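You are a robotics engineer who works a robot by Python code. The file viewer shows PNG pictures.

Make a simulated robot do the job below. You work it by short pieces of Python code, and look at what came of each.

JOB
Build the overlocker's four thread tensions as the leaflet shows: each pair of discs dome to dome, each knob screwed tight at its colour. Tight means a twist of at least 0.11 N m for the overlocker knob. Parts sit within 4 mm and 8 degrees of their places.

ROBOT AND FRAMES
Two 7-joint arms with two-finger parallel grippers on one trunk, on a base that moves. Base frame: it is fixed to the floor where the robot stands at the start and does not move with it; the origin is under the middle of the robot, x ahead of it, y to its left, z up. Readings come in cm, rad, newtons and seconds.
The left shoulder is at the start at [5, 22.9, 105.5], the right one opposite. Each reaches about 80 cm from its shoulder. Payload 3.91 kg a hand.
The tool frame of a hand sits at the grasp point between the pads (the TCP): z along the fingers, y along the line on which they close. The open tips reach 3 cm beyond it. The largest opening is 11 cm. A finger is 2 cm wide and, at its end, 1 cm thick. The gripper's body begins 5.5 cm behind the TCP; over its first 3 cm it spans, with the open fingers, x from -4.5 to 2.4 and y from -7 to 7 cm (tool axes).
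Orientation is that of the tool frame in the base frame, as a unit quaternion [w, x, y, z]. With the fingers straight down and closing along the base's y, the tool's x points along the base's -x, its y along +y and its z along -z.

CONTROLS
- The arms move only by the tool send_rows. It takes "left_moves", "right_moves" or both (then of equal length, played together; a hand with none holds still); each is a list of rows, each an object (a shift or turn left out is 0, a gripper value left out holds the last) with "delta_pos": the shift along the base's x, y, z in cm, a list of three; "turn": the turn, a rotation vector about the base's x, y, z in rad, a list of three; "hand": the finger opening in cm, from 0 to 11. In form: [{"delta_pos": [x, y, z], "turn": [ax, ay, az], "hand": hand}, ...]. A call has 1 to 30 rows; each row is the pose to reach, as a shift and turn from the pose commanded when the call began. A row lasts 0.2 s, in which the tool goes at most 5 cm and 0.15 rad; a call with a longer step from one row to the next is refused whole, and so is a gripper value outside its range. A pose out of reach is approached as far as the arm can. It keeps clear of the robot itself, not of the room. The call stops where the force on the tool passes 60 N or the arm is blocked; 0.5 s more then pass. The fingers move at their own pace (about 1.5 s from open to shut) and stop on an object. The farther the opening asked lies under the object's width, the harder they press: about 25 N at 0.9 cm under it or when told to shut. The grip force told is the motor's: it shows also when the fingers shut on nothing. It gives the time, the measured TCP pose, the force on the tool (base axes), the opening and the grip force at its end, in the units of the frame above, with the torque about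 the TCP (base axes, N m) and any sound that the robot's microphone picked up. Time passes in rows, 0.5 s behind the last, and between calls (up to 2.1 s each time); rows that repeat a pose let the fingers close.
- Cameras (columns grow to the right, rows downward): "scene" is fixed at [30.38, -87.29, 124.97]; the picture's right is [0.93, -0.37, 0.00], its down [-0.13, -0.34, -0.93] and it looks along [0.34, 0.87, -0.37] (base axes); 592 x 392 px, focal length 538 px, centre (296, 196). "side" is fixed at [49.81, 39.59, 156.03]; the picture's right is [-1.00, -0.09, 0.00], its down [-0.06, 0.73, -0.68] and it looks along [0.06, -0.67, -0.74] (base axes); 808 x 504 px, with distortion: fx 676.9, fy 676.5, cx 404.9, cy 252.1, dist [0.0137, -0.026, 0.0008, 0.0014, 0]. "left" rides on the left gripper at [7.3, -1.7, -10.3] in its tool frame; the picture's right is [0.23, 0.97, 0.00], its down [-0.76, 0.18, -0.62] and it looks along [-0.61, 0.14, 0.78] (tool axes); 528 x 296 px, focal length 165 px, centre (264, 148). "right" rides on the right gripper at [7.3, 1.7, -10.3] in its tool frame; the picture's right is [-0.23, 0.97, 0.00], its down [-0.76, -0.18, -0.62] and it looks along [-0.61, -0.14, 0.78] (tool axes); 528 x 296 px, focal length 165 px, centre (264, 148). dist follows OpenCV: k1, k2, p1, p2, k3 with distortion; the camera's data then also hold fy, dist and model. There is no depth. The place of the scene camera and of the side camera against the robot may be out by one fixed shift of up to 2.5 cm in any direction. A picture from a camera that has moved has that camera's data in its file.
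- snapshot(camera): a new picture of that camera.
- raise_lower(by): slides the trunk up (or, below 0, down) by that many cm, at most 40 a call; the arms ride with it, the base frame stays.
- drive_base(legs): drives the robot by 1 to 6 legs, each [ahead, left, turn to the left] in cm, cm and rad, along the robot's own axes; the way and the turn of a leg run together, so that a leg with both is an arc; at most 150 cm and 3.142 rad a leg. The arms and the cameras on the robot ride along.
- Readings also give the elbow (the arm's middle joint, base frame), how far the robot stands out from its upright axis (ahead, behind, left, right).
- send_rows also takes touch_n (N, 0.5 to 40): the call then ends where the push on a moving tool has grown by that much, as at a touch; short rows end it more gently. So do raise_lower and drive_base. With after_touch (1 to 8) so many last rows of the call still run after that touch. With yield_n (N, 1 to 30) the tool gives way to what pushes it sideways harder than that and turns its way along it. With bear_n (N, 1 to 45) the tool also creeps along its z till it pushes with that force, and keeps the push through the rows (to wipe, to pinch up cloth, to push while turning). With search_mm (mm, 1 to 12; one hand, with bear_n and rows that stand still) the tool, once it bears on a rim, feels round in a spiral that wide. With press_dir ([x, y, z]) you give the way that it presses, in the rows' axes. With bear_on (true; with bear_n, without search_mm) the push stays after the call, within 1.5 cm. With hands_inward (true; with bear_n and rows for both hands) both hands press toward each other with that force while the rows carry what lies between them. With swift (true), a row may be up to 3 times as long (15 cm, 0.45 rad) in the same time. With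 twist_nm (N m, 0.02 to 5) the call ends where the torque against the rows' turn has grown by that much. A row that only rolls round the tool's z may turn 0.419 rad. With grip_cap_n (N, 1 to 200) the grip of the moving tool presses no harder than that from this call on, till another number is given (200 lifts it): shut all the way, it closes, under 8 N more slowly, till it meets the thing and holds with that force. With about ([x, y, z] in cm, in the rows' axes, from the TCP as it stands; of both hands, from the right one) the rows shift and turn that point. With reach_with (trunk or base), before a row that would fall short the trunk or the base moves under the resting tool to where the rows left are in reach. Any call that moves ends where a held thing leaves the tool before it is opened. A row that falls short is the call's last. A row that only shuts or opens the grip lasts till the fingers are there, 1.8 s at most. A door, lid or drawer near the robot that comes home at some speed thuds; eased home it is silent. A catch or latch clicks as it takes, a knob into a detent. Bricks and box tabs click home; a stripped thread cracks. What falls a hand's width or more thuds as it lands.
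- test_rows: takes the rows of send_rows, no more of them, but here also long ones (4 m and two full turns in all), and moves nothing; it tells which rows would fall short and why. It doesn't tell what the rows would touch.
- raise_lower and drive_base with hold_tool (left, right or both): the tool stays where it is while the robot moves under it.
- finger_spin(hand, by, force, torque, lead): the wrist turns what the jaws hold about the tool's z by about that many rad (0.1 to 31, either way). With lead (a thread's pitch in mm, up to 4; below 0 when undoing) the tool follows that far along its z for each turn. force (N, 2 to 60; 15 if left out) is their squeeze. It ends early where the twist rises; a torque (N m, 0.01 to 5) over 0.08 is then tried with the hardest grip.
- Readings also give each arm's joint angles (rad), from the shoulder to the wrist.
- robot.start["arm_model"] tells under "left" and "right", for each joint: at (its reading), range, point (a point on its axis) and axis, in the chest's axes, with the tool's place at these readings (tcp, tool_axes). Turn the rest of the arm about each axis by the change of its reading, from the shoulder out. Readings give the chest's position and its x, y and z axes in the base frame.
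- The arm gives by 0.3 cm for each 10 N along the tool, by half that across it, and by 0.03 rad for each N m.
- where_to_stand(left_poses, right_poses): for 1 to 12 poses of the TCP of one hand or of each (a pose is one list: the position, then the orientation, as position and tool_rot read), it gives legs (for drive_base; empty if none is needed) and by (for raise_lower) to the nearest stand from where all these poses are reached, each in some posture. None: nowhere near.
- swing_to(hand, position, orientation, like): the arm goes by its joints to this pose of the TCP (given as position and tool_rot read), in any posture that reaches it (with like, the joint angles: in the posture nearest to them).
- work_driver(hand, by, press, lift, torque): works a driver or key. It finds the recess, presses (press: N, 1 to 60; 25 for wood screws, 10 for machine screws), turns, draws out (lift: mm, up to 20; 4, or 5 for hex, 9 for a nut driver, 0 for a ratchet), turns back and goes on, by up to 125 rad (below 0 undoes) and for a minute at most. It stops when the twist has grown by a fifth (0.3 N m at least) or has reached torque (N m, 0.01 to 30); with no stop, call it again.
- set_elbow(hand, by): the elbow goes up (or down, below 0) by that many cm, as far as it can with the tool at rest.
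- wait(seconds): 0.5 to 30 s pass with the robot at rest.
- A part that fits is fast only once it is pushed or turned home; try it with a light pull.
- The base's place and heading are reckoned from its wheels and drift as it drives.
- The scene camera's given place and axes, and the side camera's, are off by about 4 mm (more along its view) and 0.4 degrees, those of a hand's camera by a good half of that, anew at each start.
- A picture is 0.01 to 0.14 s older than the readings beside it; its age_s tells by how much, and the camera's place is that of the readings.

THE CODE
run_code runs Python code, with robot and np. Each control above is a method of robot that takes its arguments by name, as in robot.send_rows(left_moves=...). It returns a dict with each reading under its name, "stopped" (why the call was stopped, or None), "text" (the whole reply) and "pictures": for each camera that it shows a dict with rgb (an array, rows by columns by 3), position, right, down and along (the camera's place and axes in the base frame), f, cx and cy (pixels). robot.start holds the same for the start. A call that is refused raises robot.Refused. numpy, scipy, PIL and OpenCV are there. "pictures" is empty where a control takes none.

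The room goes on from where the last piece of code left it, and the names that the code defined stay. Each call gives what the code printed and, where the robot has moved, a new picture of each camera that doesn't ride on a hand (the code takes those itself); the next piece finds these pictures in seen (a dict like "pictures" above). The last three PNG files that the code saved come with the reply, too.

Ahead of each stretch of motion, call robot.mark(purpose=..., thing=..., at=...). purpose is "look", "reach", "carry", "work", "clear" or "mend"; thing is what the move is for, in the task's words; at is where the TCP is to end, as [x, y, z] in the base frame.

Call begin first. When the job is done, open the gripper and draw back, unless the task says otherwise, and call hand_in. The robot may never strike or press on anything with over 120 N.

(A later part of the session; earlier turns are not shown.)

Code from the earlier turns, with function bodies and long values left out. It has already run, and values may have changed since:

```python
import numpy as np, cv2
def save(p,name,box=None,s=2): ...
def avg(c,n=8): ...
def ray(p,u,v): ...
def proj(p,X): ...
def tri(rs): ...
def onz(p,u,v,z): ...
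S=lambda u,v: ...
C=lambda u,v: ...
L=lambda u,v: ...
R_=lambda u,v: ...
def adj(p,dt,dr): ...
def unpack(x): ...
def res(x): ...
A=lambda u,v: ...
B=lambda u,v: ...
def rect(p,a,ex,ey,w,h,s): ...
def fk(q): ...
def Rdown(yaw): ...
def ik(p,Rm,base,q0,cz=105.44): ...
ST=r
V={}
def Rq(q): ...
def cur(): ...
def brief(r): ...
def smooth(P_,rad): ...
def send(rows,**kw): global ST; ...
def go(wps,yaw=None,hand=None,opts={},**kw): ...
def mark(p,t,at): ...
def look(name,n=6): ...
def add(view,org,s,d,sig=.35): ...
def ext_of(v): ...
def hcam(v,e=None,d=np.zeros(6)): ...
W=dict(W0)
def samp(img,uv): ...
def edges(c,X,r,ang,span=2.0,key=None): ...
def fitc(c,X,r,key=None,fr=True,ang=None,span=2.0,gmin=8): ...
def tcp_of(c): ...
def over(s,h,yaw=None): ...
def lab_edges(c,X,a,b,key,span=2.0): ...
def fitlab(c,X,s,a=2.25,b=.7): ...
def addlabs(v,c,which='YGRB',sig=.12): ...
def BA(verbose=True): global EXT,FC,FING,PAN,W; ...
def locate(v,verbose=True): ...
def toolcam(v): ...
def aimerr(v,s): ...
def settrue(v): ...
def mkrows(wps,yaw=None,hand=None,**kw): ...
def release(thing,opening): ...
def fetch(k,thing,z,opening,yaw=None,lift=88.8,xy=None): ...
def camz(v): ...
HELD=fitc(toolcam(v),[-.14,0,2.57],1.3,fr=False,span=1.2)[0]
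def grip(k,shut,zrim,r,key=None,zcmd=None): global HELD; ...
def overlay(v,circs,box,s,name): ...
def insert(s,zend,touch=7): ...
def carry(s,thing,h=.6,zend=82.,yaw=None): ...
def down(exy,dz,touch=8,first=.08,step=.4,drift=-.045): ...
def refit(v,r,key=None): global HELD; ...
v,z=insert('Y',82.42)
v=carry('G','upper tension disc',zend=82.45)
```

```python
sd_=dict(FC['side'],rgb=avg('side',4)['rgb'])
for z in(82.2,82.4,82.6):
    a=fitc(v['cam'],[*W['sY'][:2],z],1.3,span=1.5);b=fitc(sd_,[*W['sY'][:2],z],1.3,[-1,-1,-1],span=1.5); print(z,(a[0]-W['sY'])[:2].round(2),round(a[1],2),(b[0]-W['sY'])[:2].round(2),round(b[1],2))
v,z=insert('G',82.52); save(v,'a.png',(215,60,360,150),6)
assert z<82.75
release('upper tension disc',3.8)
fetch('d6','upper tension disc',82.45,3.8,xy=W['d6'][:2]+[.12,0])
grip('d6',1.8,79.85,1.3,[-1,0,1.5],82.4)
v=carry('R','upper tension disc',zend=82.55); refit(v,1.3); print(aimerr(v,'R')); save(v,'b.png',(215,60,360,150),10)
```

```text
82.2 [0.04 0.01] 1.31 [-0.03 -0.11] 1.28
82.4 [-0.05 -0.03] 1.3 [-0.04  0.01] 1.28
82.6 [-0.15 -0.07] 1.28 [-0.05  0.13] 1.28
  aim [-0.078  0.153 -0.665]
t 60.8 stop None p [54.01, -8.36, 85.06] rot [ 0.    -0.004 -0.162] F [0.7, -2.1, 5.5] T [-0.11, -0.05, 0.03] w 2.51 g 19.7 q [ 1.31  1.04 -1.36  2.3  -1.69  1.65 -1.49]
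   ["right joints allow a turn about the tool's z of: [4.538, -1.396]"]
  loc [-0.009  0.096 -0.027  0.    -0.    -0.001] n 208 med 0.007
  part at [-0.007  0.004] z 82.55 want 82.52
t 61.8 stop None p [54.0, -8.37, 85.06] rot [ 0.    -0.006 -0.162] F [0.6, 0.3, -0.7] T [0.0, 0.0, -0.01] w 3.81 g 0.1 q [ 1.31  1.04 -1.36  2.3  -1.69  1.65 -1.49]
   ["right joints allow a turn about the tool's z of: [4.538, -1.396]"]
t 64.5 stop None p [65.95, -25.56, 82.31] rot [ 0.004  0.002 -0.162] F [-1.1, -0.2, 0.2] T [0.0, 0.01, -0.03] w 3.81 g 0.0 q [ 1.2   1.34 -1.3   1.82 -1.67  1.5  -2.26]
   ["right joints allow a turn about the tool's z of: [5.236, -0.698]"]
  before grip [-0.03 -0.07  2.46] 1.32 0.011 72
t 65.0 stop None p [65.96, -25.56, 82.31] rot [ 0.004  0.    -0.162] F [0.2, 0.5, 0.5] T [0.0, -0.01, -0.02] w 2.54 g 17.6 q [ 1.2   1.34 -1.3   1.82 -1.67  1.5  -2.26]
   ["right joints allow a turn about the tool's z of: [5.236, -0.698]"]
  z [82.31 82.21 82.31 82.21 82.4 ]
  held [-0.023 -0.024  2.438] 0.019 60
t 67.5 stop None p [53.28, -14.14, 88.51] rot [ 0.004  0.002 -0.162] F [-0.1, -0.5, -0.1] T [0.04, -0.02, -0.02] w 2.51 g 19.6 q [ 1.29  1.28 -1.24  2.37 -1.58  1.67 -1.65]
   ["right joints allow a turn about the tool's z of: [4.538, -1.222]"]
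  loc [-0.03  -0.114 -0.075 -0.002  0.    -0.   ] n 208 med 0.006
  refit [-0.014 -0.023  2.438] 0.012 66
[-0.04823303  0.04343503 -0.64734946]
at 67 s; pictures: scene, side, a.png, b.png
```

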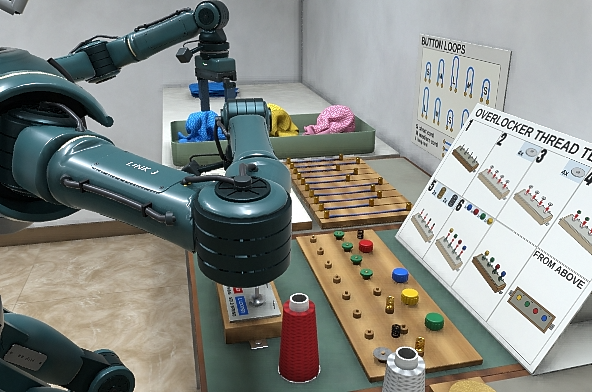

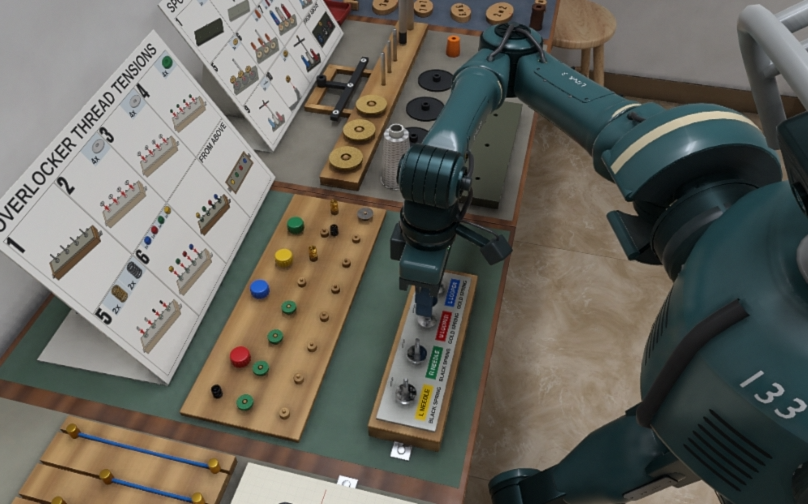

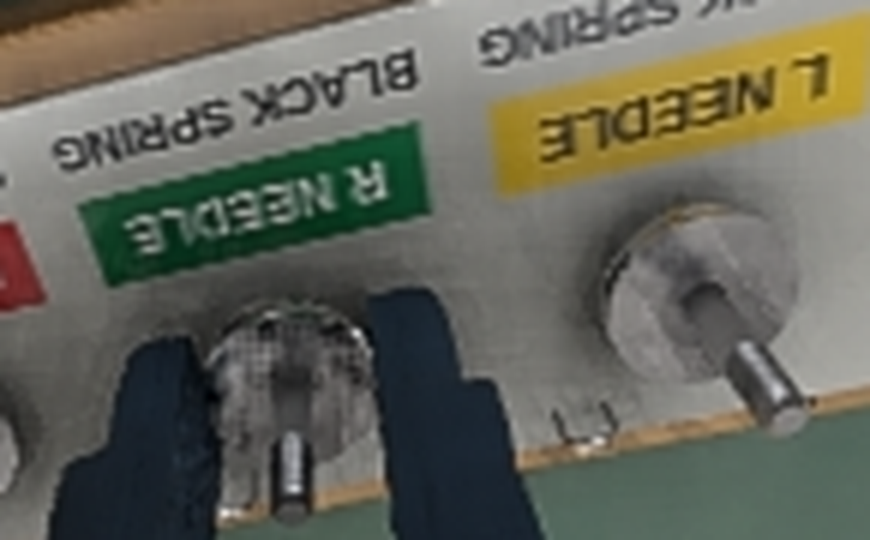

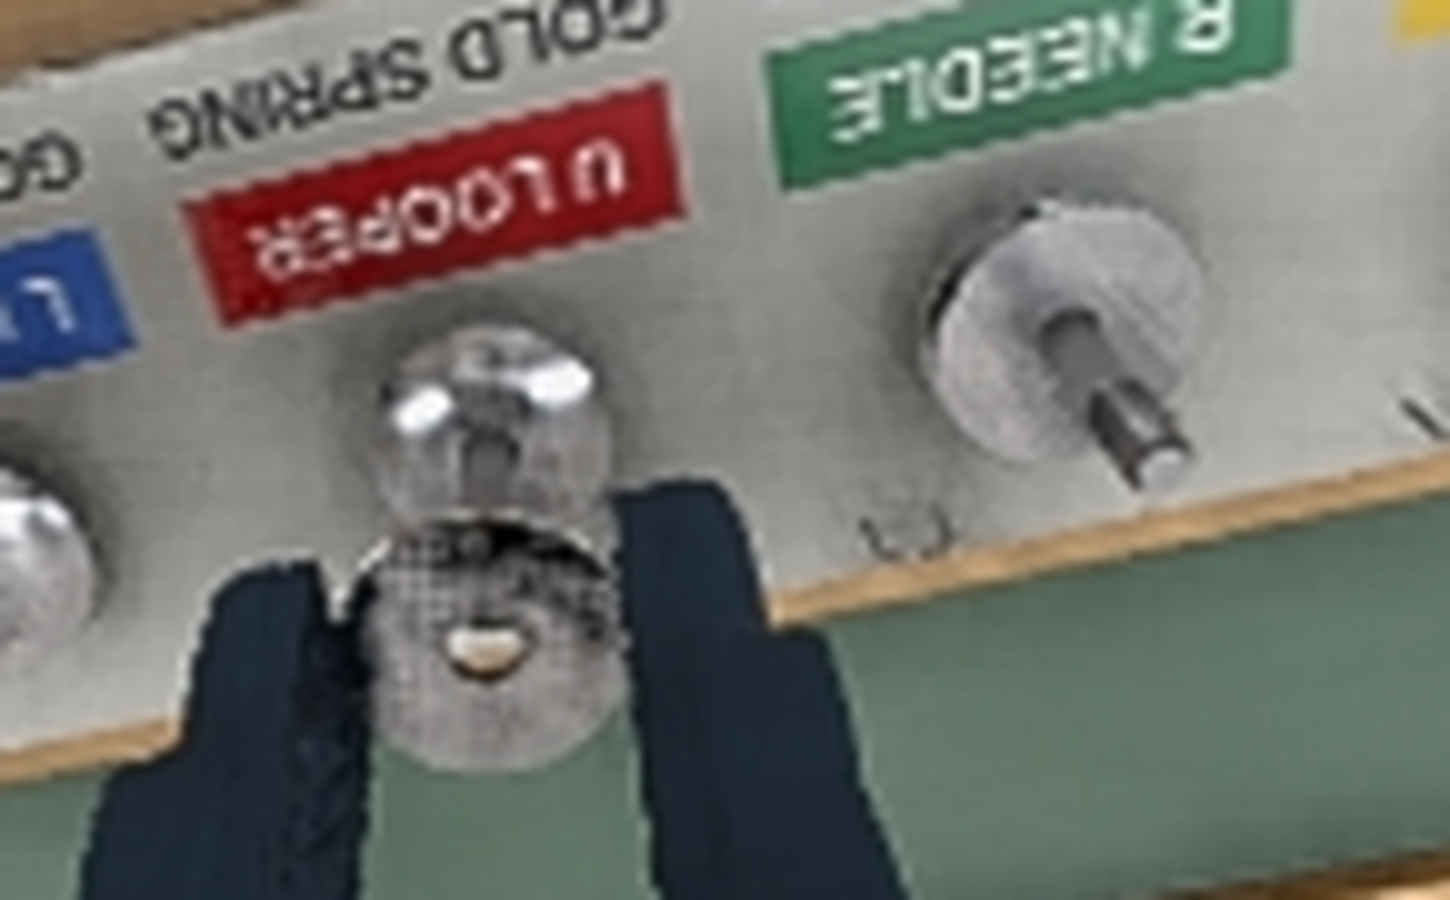

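```python
v,z=insert('R',82.68); save(v,'a.png',(215,60,360,150),6)
assert z<82.9
release('upper tension disc',3.8)
fetch('d8','upper tension disc',82.52,3.8,xy=W['d8'][:2]+[.12,0])
grip('d8',1.8,79.85,1.3,[-1,0,1.5],82.45)
v=carry('B','upper tension disc',zend=82.6); refit(v,1.3); print(aimerr(v,'B')); save(v,'b.png',(215,60,360,150),10); save(V['d8c'],'c.png',s=2.5)
```

```text
aim [-0.048  0.043 -0.647]
t 70.0 stop None p [53.1, -14.18, 85.11] rot [ 0.004  0.    -0.162] F [0.0, 0.3, 0.1] T [0.01, 0.04, 0.01] w 2.51 g 19.8 q [ 1.21  1.28 -1.29  2.37 -1.69  1.6  -1.65]
   ["right joints allow a turn about the tool's z of: [4.538, -1.222]"]
  loc [ 0.092 -0.067 -0.028 -0.001 -0.    -0.   ] n 208 med 0.005
  part at [-0.005 -0.035] z 82.64 want 82.68
t 70.6 stop None p [53.1, -14.18, 85.11] rot [ 0.004  0.002 -0.162] F [0.0, -1.1, -0.2] T [-0.02, -0.01, -0.01] w 3.83 g 0.2 q [ 1.21  1.28 -1.29  2.37 -1.69  1.6  -1.65]
   ["right joints allow a turn about the tool's z of: [4.538, -1.222]"]
t 73.3 stop None p [64.63, -35.95, 82.56] rot [ 0.004  0.002 -0.162] F [0.6, 0.3, 0.1] T [-0.04, 0.0, -0.02] w 3.83 g 0.2 q [ 1.09  1.55 -1.25  1.73 -1.6   1.42 -2.55]
   ["right joints allow a turn about the tool's z of: [5.411, -0.349]"]
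  before grip [ 0.21 -0.02  2.66] 1.32 0.011 70
t 74.1 stop None p [64.63, -35.93, 82.55] rot [ 0.004  0.002 -0.162] F [-0.2, -0.2, 0.4] T [0.03, -0.03, -0.01] w 2.53 g 19.9 q [ 1.09  1.55 -1.25  1.73 -1.6   1.42 -2.55]
   ["right joints allow a turn about the tool's z of: [5.411, -0.349]"]
  z [82.56 82.51 82.55 82.5  82.45]
  held [ 0.172 -0.007  2.664] 0.022 56
t 76.4 stop None p [52.12, -20.22, 88.74] rot [ 0.004  0.002 -0.162] F [-0.1, 0.4, 0.3] T [-0.01, 0.02, 0.0] w 2.52 g 19.4 q [ 1.14  1.53 -1.1   2.41 -1.55  1.61 -1.86]
   ["right joints allow a turn about the tool's z of: [4.712, -1.047]"]
  loc [ 0.132  0.032 -0.162 -0.003 -0.    -0.   ] n 208 med 0.005
  refit [0.173 0.007 2.664] 0.022 68
[ 0.21051112 -0.0012202  -0.56497229]
at 76 s; pictures: scene, side, a.png, b.png, c.png
```

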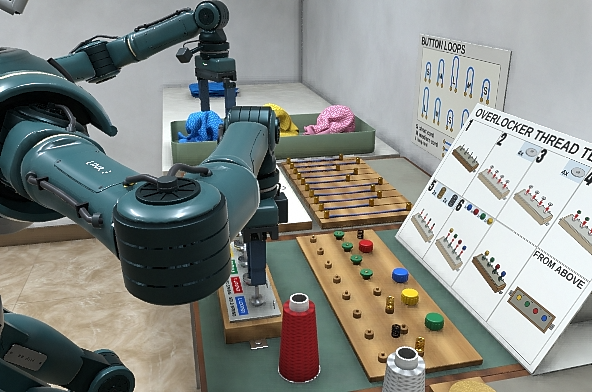

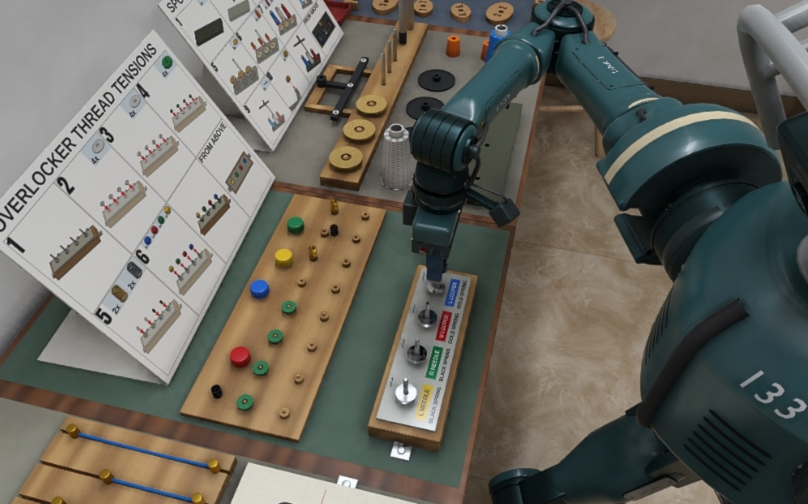

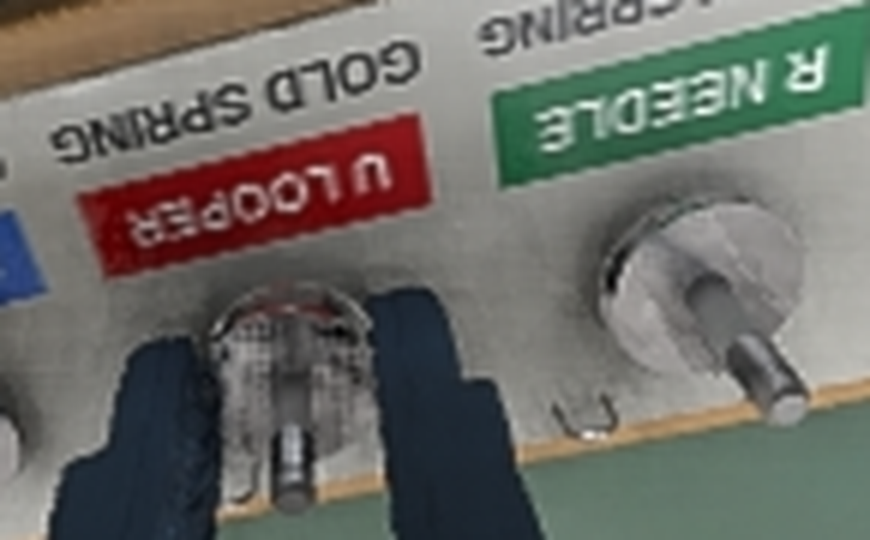

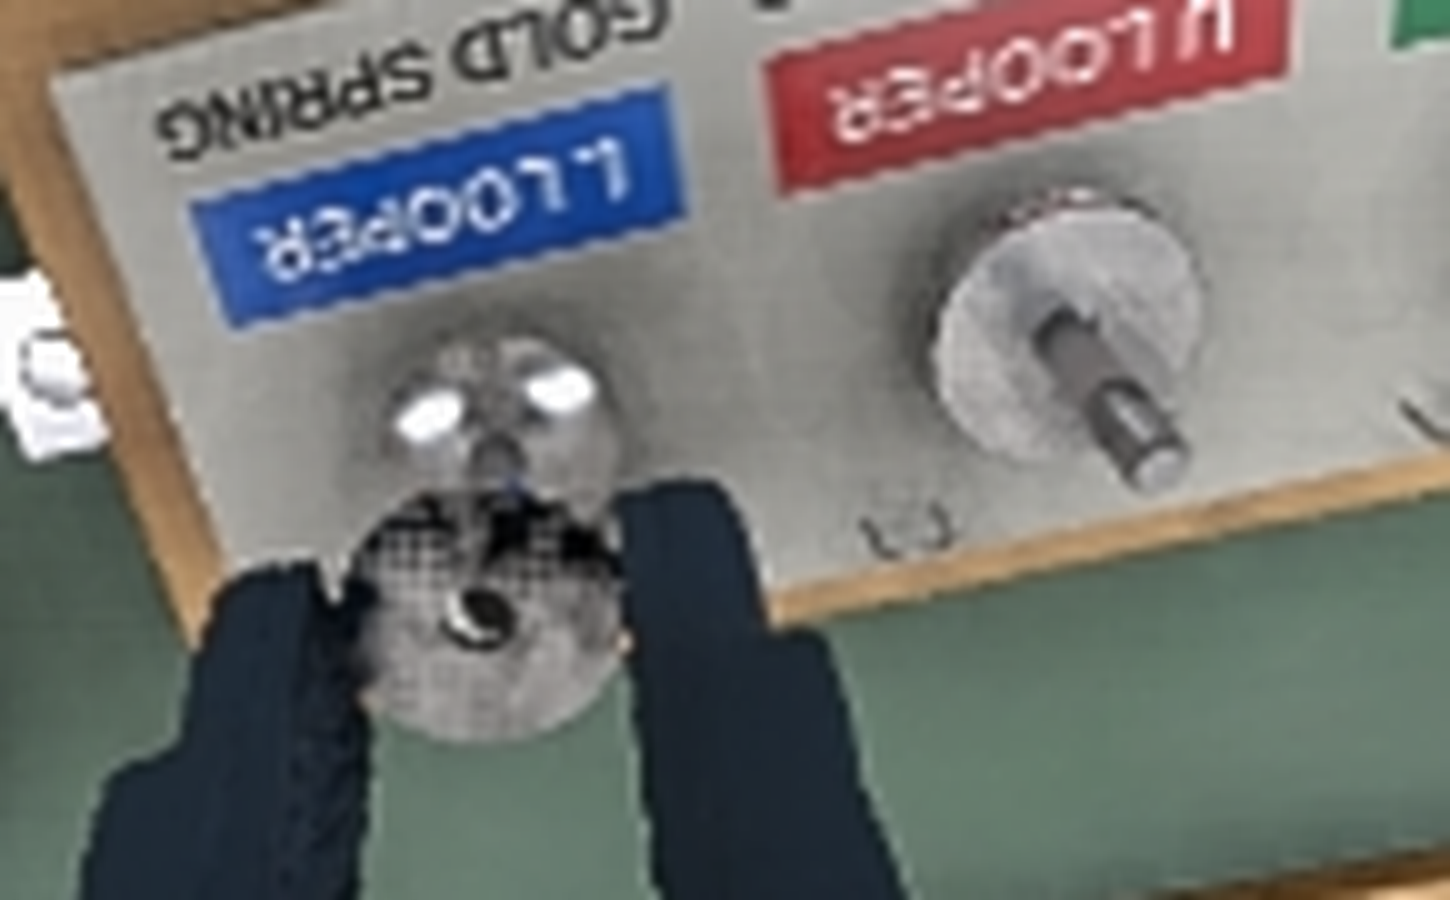

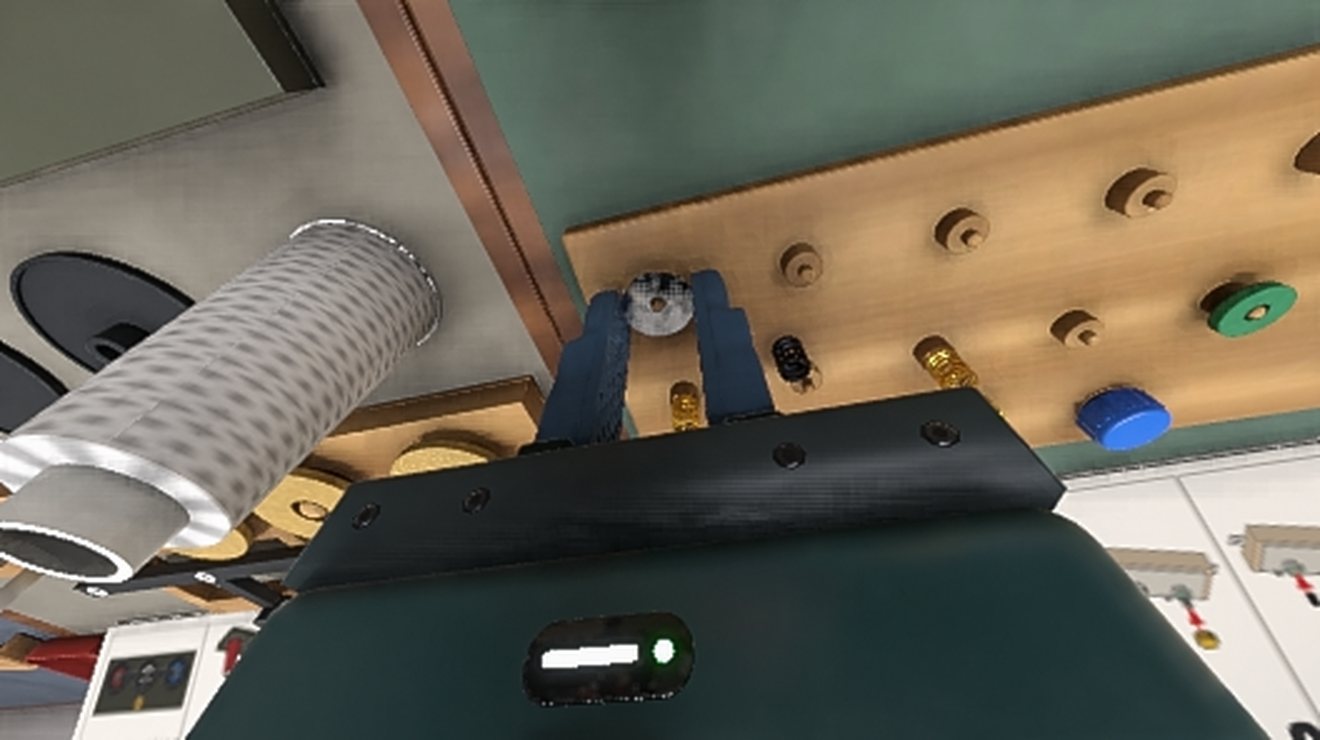

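```python
v,z=insert('B',82.5); save(v,'a.png',(215,60,360,150),6)
assert z<82.8
release('upper tension disc',3.8); print(ST['chest position'],ST['trunk travel left (down, up)'],ST['right_elbow'])
def fetch(k,thing,z,opening,yaw=None,lift=88.8,xy=None,test=False):
    p,_=cur(); tg=np.r_[W[k][:2] if xy is None else xy,z]
    rows=mkrows([[p[0],p[1],max(lift,p[2]+1)+.7],[tg[0],tg[1],z+5.5],tg],yaw=yaw,hand=opening,rad=3.5,acc=1.0,turn_from=.15,turn_to=.85,hand_from=.15)
    if test: return robot.test_rows(right_moves=rows)['text']
    mark('reach',thing,tg); send(rows)
for k in('f1','b1','kr','kb','kg'): print(k,fetch(k,'',82.4,3.2,test=True))
```

```text
aim [ 0.211 -0.001 -0.565]
t 79.2 stop None p [52.29, -20.29, 85.19] rot [ 0.002  0.002 -0.162] F [-0.9, -2.4, 0.5] T [-0.06, -0.02, 0.0] w 2.52 g 19.9 q [ 1.06  1.52 -1.16  2.4  -1.66  1.52 -1.85]
   ["right joints allow a turn about the tool's z of: [4.712, -1.047]"]
  loc [ 0.165  0.155  0.03   0.    -0.    -0.   ] n 200 med 0.006
  part at [-0.008  0.057] z 82.56 want 82.5
t 79.8 stop None p [52.31, -20.27, 85.18] rot [ 0.002  0.002 -0.162] F [0.1, -0.9, -0.4] T [0.02, -0.02, 0.03] w 3.81 g 0.1 q [ 1.06  1.52 -1.16  2.4  -1.66  1.52 -1.85]
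   ["right joints allow a turn about the tool's z of: [4.712, -1.047]"]
[16.21, 3.77, 106.88] [-28.8, 21.5] [37.8, -46.42, 105.81]
f1 every row is in reach
b1 every row is in reach
kr every row is in reach
kb every row is in reach
kg every row is in reach
at 80 s; pictures: scene, side, a.png
```

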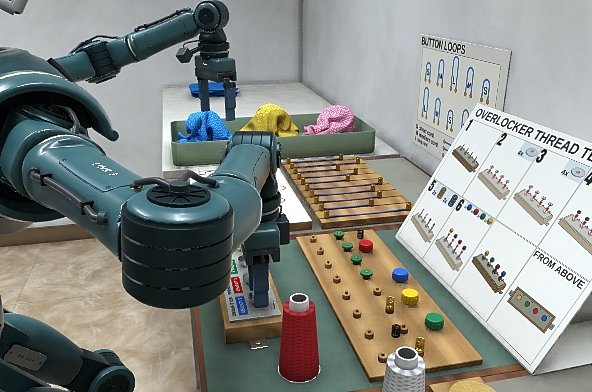

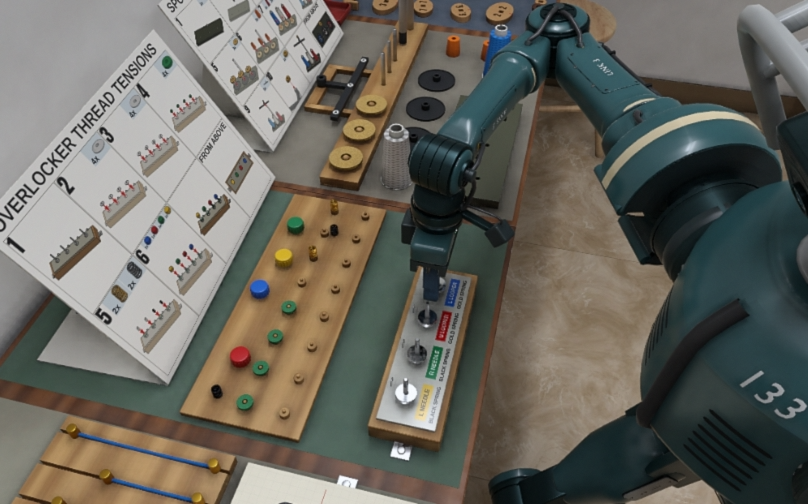

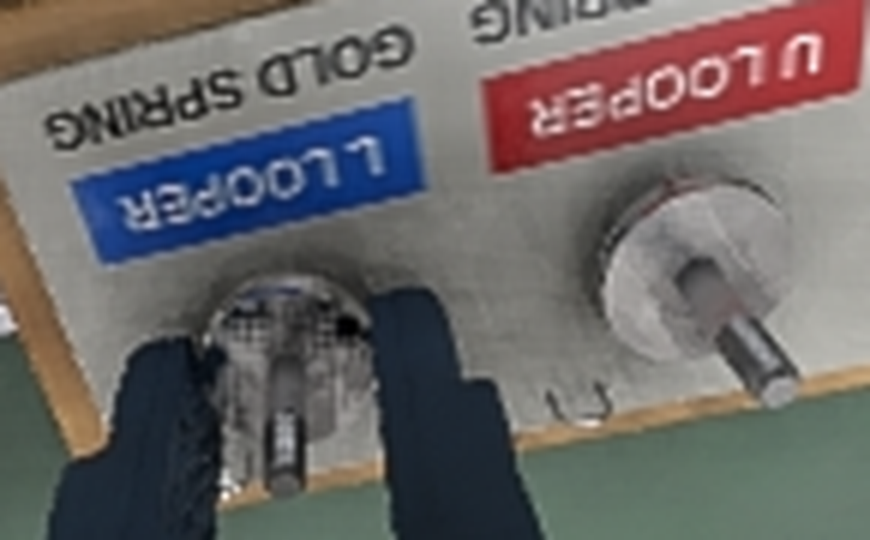

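```python
fetch('f1','felt washer',82.48,3.2,xy=W['f1'][:2]+[.05,0])
grip('f1',1.4,79.97,1.05,[-1,1,0],82.45); save(V['f1c'],'c.png',(215,80,315,170),10)
v=carry('Y','felt washer',h=.75,zend=82.9); refit(v,1.05,[-1,1,0]); print(aimerr(v,'Y')); overlay(v,[(v['cam'],W['sY'],.25,(255,0,0)),(toolcam(v),HELD,1.05,(255,255,0)),(toolcam(v),HELD,.31,(255,255,0))],(239,90,289,144),16,'b.png')
```

```text
t 82.9 stop None p [75.23, -0.88, 82.57] rot [ 0.002  0.    -0.162] F [-0.3, -0.1, 0.5] T [-0.02, -0.01, -0.01] w 3.24 g 0.0 q [ 1.29  0.52 -1.26  1.28 -1.86  1.66 -2.03]
   ["right joints allow a turn about the tool's z of: [5.236, -0.873]"]
  before grip [0.03 0.05 2.52] 1.06 0.02 72
t 83.9 stop None p [75.23, -0.88, 82.56] rot [ 0.002  0.    -0.162] F [-0.8, 0.5, -0.1] T [-0.05, -0.02, 0.01] w 2.01 g 14.9 q [ 1.29  0.52 -1.26  1.28 -1.86  1.66 -2.03]
   ["right joints allow a turn about the tool's z of: [5.236, -0.873]"]
  z [82.57 82.45 82.56 82.44 82.45]
  held [ 0.    -0.009  2.524] 0.037 51
t 86.5 stop None p [54.84, -2.27, 88.61] rot [ 0.002  0.    -0.164] F [0.1, -0.8, 0.0] T [0.02, 0.02, -0.02] w 2.01 g 14.9 q [ 1.36  0.8  -1.3   2.18 -1.62  1.75 -1.38]
   ["right joints allow a turn about the tool's z of: [4.363, -1.571]"]
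  loc [ 0.065  0.02   0.026 -0.    -0.     0.001] n 208 med 0.007
  refit [0.097 0.092 2.524] 0.015 25
Traceback (most recent call last):
  File "code34", line 4, in <module>
    v=carry('Y','felt washer',h=.75,zend=82.9); refit(v,1.05,[-1,1,0]); print(aimerr(v,'Y')); overlay(v,[(v['cam'],W['sY'],.25,(255,0,0)),(toolcam(v),HELD,1.05,(255,255,0)),(toolcam(v),HELD,.31,(255,255,0))],(239,90,289,144),16,'b.png')
                                                ~~~~~^^^^^^^^^^^^^^^^^
  File "code30", line 10, in refit
    X,_,e,n=fitc(toolcam(v),HELD,r,key,fr=False,span=1.2); print('  refit',X.round(3),round(e,3),n); assert np.linalg.norm(X-HELD)<.12; HELD=(HELD+X)/2
                                                                                                            ^^^^^^^^^^^^^^^^^^^^^^^^^^
AssertionError
at 87 s; pictures: scene, side, c.png
```

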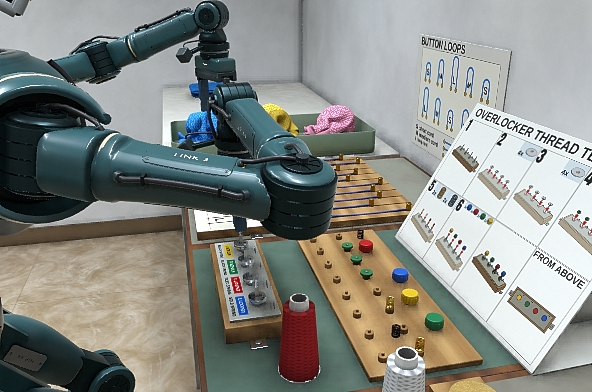

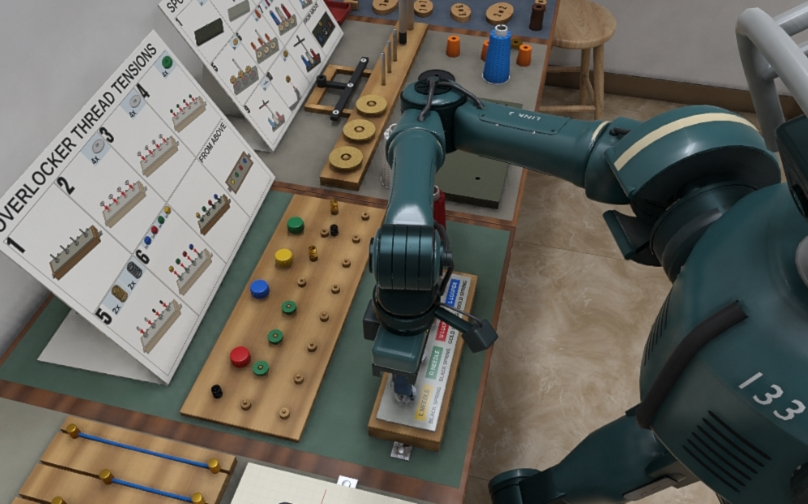

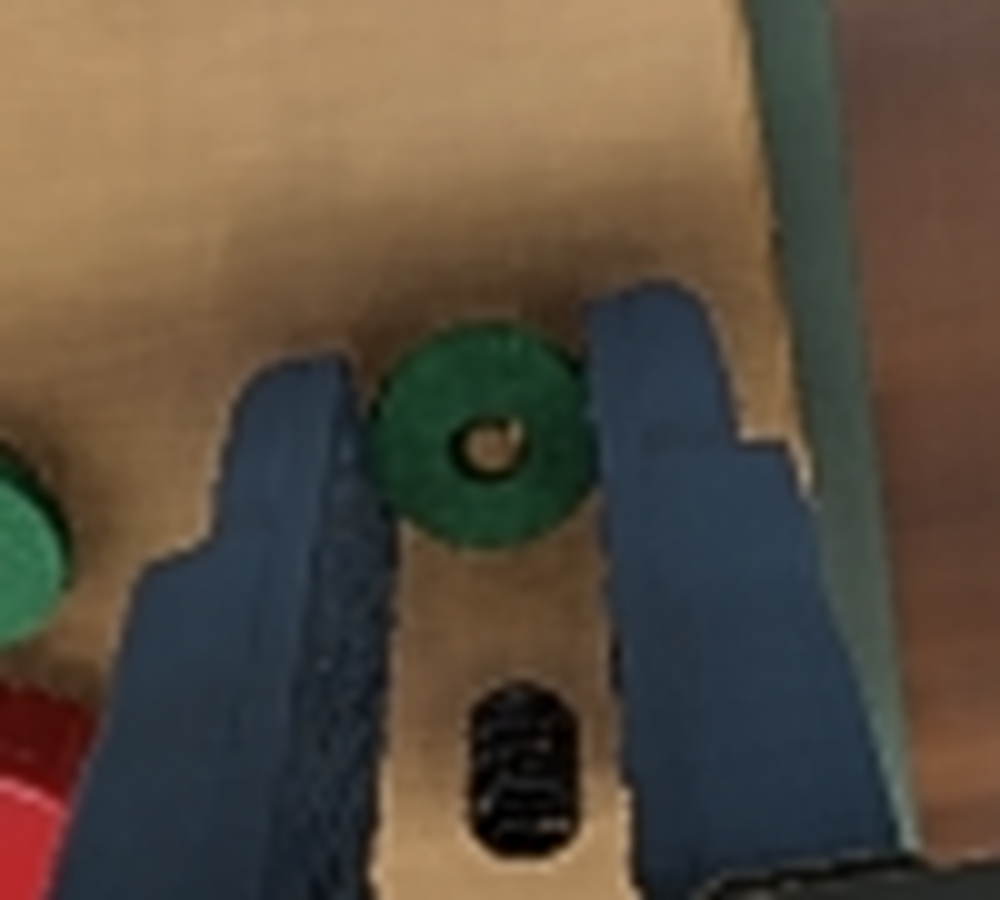

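```python
v=V['hY']; far=np.linspace(np.pi-.9,np.pi+.9,40)
for vv in(V['f1c'],v):
    print('far arc',fitc(toolcam(vv),HELD,1.05,None,fr=False,ang=far,span=1.5),'hole',fitc(toolcam(vv),HELD,.32,[0,-1,0],fr=True,span=1.0,gmin=4))
print(aimerr(v,'Y')); overlay(v,[(v['cam'],W['sY'],.25,(255,0,0)),(toolcam(v),HELD,1.05,(255,255,0)),(toolcam(v),HELD,.31,(255,255,0))],(239,90,289,144),16,'b.png')
v2=V['f1c'];overlay(v2,[(toolcam(v),HELD,1.05,(255,255,0)),(toolcam(v),HELD,.31,(255,255,0))],(239,100,289,144),16,'a.png')
```

```text
far arc (array([-0.0481064 , -0.03159837,  2.524     ]), 1.05, np.float64(0.009963895466035377), np.int64(40)) hole (array([-0.04279351,  0.00858084,  2.524     ]), np.float64(0.3542080426188346), np.float64(0.009368989374741232), np.int64(67))
far arc (array([-0.03686976, -0.03595286,  2.524     ]), 1.05, np.float64(0.009807746473902812), np.int64(40)) hole (array([ 0.0298102 , -0.02134926,  2.524     ]), np.float64(0.40466326862723395), np.float64(0.01458719135547576), np.int64(63))
[ 0.15481914 -0.12733757 -0.76247276]
at 87 s; pictures: b.png, a.png
```

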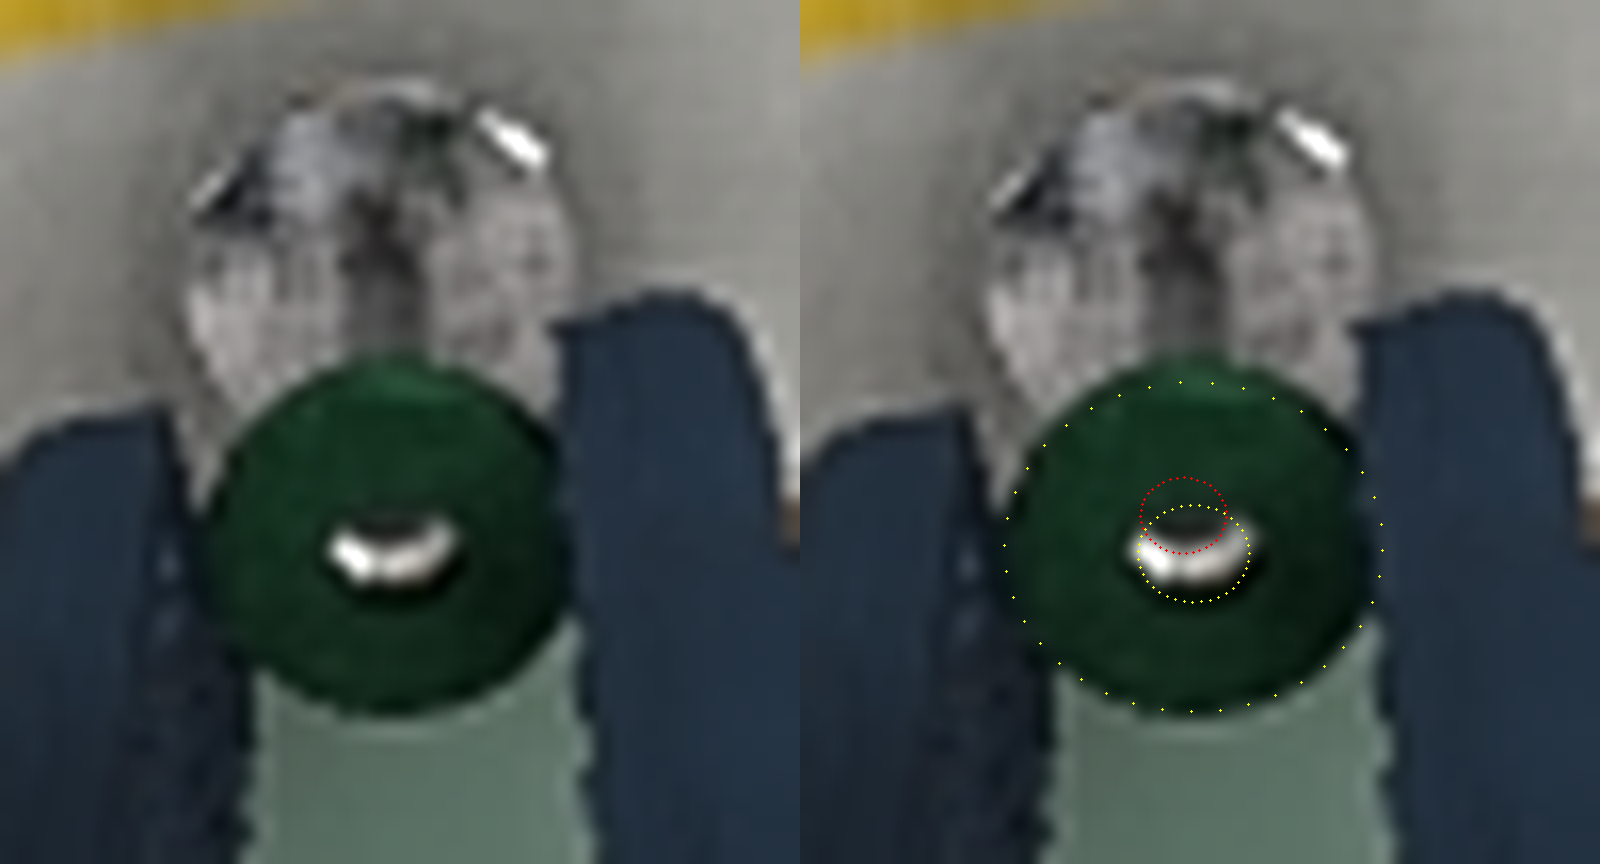

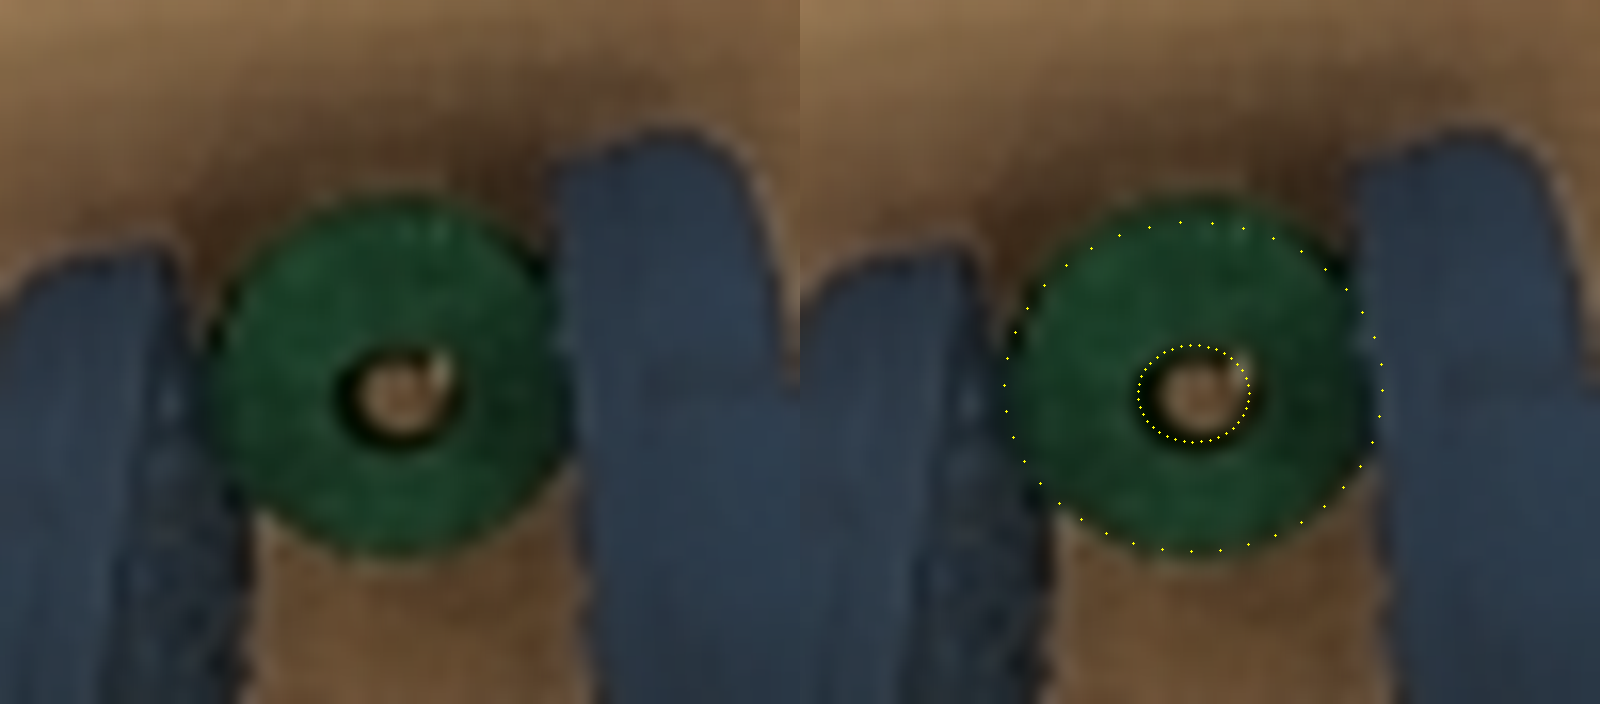

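```python
def feltfit(v):
    global HELD
    X,_,e,n=fitc(toolcam(v),HELD,1.05,None,fr=False,ang=far,span=1.8); print('  felt',X.round(3),round(e,3),n); assert abs(X[1])<.1 and n>25; HELD=np.array([X[0],-.015,X[2]])
feltfit(v)
v,z=insert('Y',82.95); save(v,'a.png',(170,60,315,150),6)
assert z<83.2
release('felt washer',3.2)
def felt(k,s):
    fetch(k,'felt washer',82.48,3.2,xy=W[k][:2]+[.05,0])
    grip(k,1.4,79.97,1.05,[-1,1,0],82.45); feltfit(V[k+'c'])
    v=carry(s,'felt washer',h=.75,zend=82.9); feltfit(v); print(aimerr(v,s)); return v
v=felt('f2','G'); save(v,'b.png',(215,60,360,150),10)
```

```text
felt [-0.037 -0.036  2.524] 0.01 40
  aim [ 0.119 -0.115 -0.762]
t 89.1 stop None p [54.84, -2.26, 85.56] rot [ 0.    -0.004 -0.162] F [-0.2, -0.8, 3.0] T [-0.01, 0.01, 0.0] w 2.01 g 14.9 q [ 1.3   0.81 -1.35  2.17 -1.71  1.7  -1.39]
   ["right joints allow a turn about the tool's z of: [4.363, -1.571]"]
  loc [ 0.104 -0.063  0.008  0.001 -0.001 -0.   ] n 208 med 0.008
  part at [-0.07   0.039] z 83.04 want 82.95
t 89.9 stop None p [54.88, -2.32, 85.35] rot [ 0.    -0.004 -0.162] F [0.4, 0.0, -0.6] T [0.02, -0.01, 0.01] w 3.23 g 0.0 q [ 1.3   0.81 -1.35  2.17 -1.71  1.7  -1.39]
   ["right joints allow a turn about the tool's z of: [4.363, -1.571]"]
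t 92.5 stop None p [74.53, -5.75, 82.2] rot [ 0.    -0.002 -0.162] F [-0.2, 0.0, 0.1] T [-0.02, 0.02, -0.01] w 3.23 g 0.0 q [ 1.32  0.68 -1.34  1.39 -1.78  1.6  -2.05]
   ["right joints allow a turn about the tool's z of: [5.061, -0.873]"]
  before grip [ 0.17 -0.21  2.25] 1.07 0.019 72
t 93.7 stop None p [74.55, -5.84, 82.34] rot [-0.002 -0.002 -0.162] F [-0.5, -1.2, 0.3] T [-0.01, 0.01, 0.04] w 2.0 g 15.4 q [ 1.32  0.68 -1.34  1.39 -1.78  1.6  -2.05]
   ["right joints allow a turn about the tool's z of: [5.061, -0.873]"]
  z [82.2  82.02 82.34 82.25 82.45]
  held [0.207 0.017 2.282] 0.035 49
  felt [0.167 0.009 2.282] 0.021 39
t 96.2 stop None p [54.1, -8.47, 88.51] rot [ 0.002  0.    -0.164] F [0.4, -0.8, 0.1] T [-0.03, 0.03, 0.0] w 2.0 g 14.5 q [ 1.32  1.04 -1.26  2.3  -1.6   1.72 -1.49]
   ["right joints allow a turn about the tool's z of: [4.363, -1.396]"]
  loc [-0.004 -0.061  0.005 -0.001 -0.     0.001] n 208 med 0.007
  felt [ 0.169 -0.004  2.282] 0.01 40
[ 0.2084122   0.20908712 -0.88352902]
at 96 s; pictures: scene, side, a.png, b.png
```

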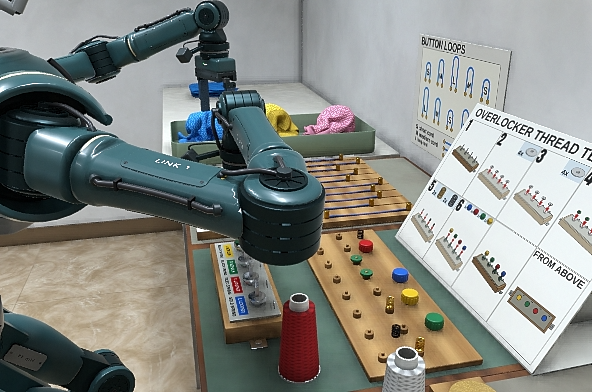

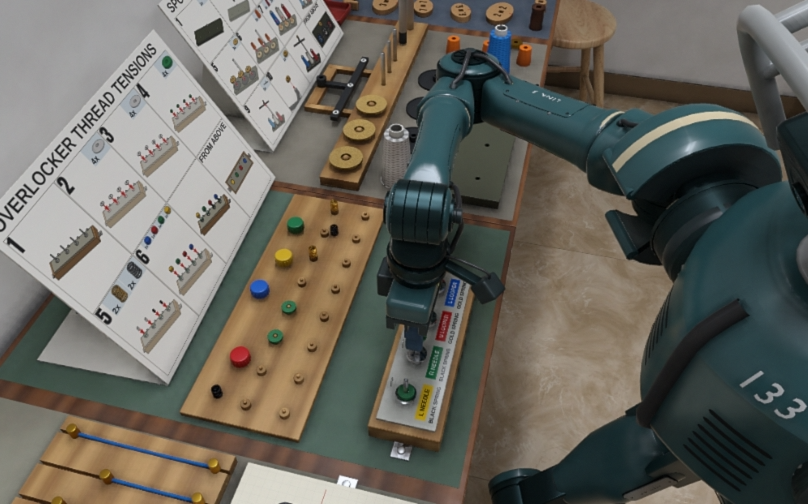

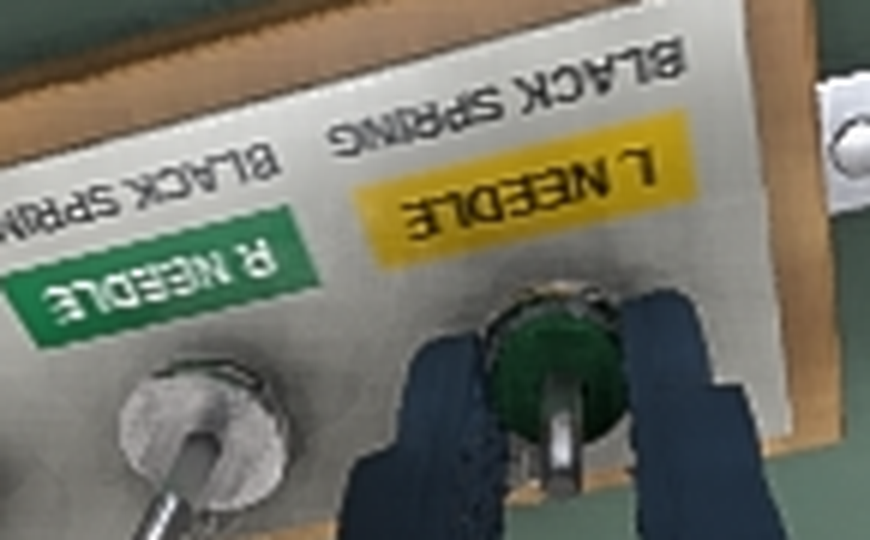

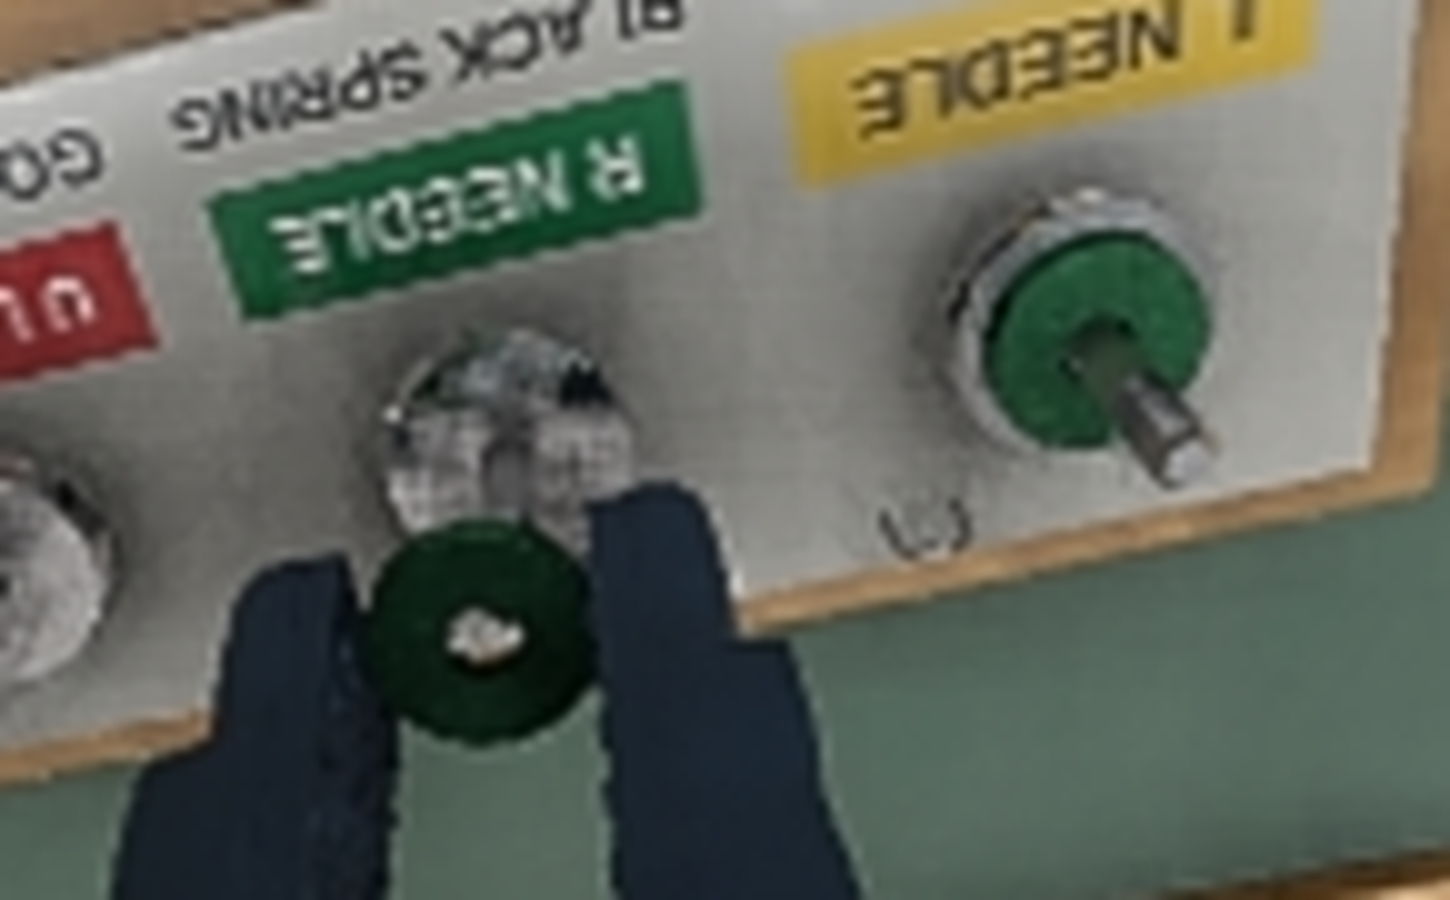

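```python
HELD=np.array([.155,-.01,2.30])
v,z=insert('G',85.62-HELD[2]); save(v,'a.png',(215,60,360,150),6)
assert v['true'][2]<85.85
release('felt washer',3.2)
def felt(k,s):
    fetch(k,'felt washer',82.55,3.2,xy=W[k][:2]+[.02,0])
    grip(k,1.4,79.97,1.05,[-1,1,0],82.5); feltfit(V[k+'c'])
    v=carry(s,'felt washer',h=.75,zend=83.0); feltfit(v); print(aimerr(v,s)); return v
def carry(s,thing,h=.6,zend=82.,yaw=None):
    p,_=cur(); tg=over(s,h,yaw)+[0,.03,0]; mark('carry',thing,over(s,zend-W['s'+s][2],yaw))
    d=(p-tg)*[1,1,0]; d/=np.linalg.norm(d)
    go([[p[0],p[1],p[2]+5],tg+d*5+[0,0,1.8],tg+[0,0,1.5],tg],yaw=yaw,rad=3,acc=1.0,turn_from=.15,turn_to=.8)
    v=locate(look('h'+s)); settrue(v); return v
v=felt('f3','R'); save(v,'b.png',(215,60,360,150),10)
```

```text
aim [ 0.194  0.206 -0.866]
t 98.6 stop None p [54.2, -8.15, 85.67] rot [ 0.002  0.    -0.162] F [-0.1, 1.4, -0.2] T [-0.01, -0.02, 0.0] w 2.0 g 15.0 q [ 1.26  1.03 -1.31  2.28 -1.7   1.67 -1.5 ]
   ["right joints allow a turn about the tool's z of: [4.538, -1.396]"]
  loc [ 0.081 -0.115 -0.083 -0.001 -0.    -0.001] n 208 med 0.006
  part at [-0.008  0.061] z 83.29 want 83.32000000000001
t 99.2 stop None p [54.2, -8.15, 85.67] rot [ 0.002  0.    -0.162] F [-0.6, 0.1, -0.3] T [0.05, 0.04, 0.0] w 3.2 g 0.1 q [ 1.26  1.03 -1.31  2.28 -1.7   1.67 -1.5 ]
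   ["right joints allow a turn about the tool's z of: [4.538, -1.396]"]
t 101.9 stop None p [73.53, -10.94, 82.52] rot [ 0.002  0.    -0.162] F [-0.4, -1.0, 0.0] T [-0.03, -0.01, -0.01] w 3.2 g 0.0 q [ 1.3   0.83 -1.33  1.49 -1.75  1.6  -2.1 ]
   ["right joints allow a turn about the tool's z of: [5.236, -0.873]"]
  before grip [ 0.05 -0.07  2.55] 1.07 0.018 72
t 102.4 stop None p [73.54, -10.94, 82.5] rot [ 0.002  0.    -0.162] F [0.3, -0.9, 0.2] T [0.02, -0.01, -0.01] w 2.02 g 15.1 q [ 1.3   0.83 -1.33  1.49 -1.75  1.59 -2.1 ]
   ["right joints allow a turn about the tool's z of: [5.236, -0.873]"]
  z [82.52 82.54 82.5  82.53 82.5 ]
  held [-0.009  0.005  2.548] 0.024 40
  felt [-0.056 -0.017  2.548] 0.011 40
t 105.1 stop None p [53.18, -14.25, 88.7] rot [ 0.     0.    -0.162] F [1.0, 0.0, -1.0] T [0.02, 0.04, -0.02] w 2.03 g 14.9 q [ 1.29  1.28 -1.23  2.37 -1.57  1.68 -1.65]
   ["right joints allow a turn about the tool's z of: [4.538, -1.222]"]
  loc [-0.006 -0.037  0.017 -0.    -0.    -0.001] n 208 med 0.005
  felt [-0.026 -0.016  2.548] 0.01 40
[ 0.0148241   0.07445893 -0.81954937]
at 105 s; pictures: scene, side, a.png, b.png
```

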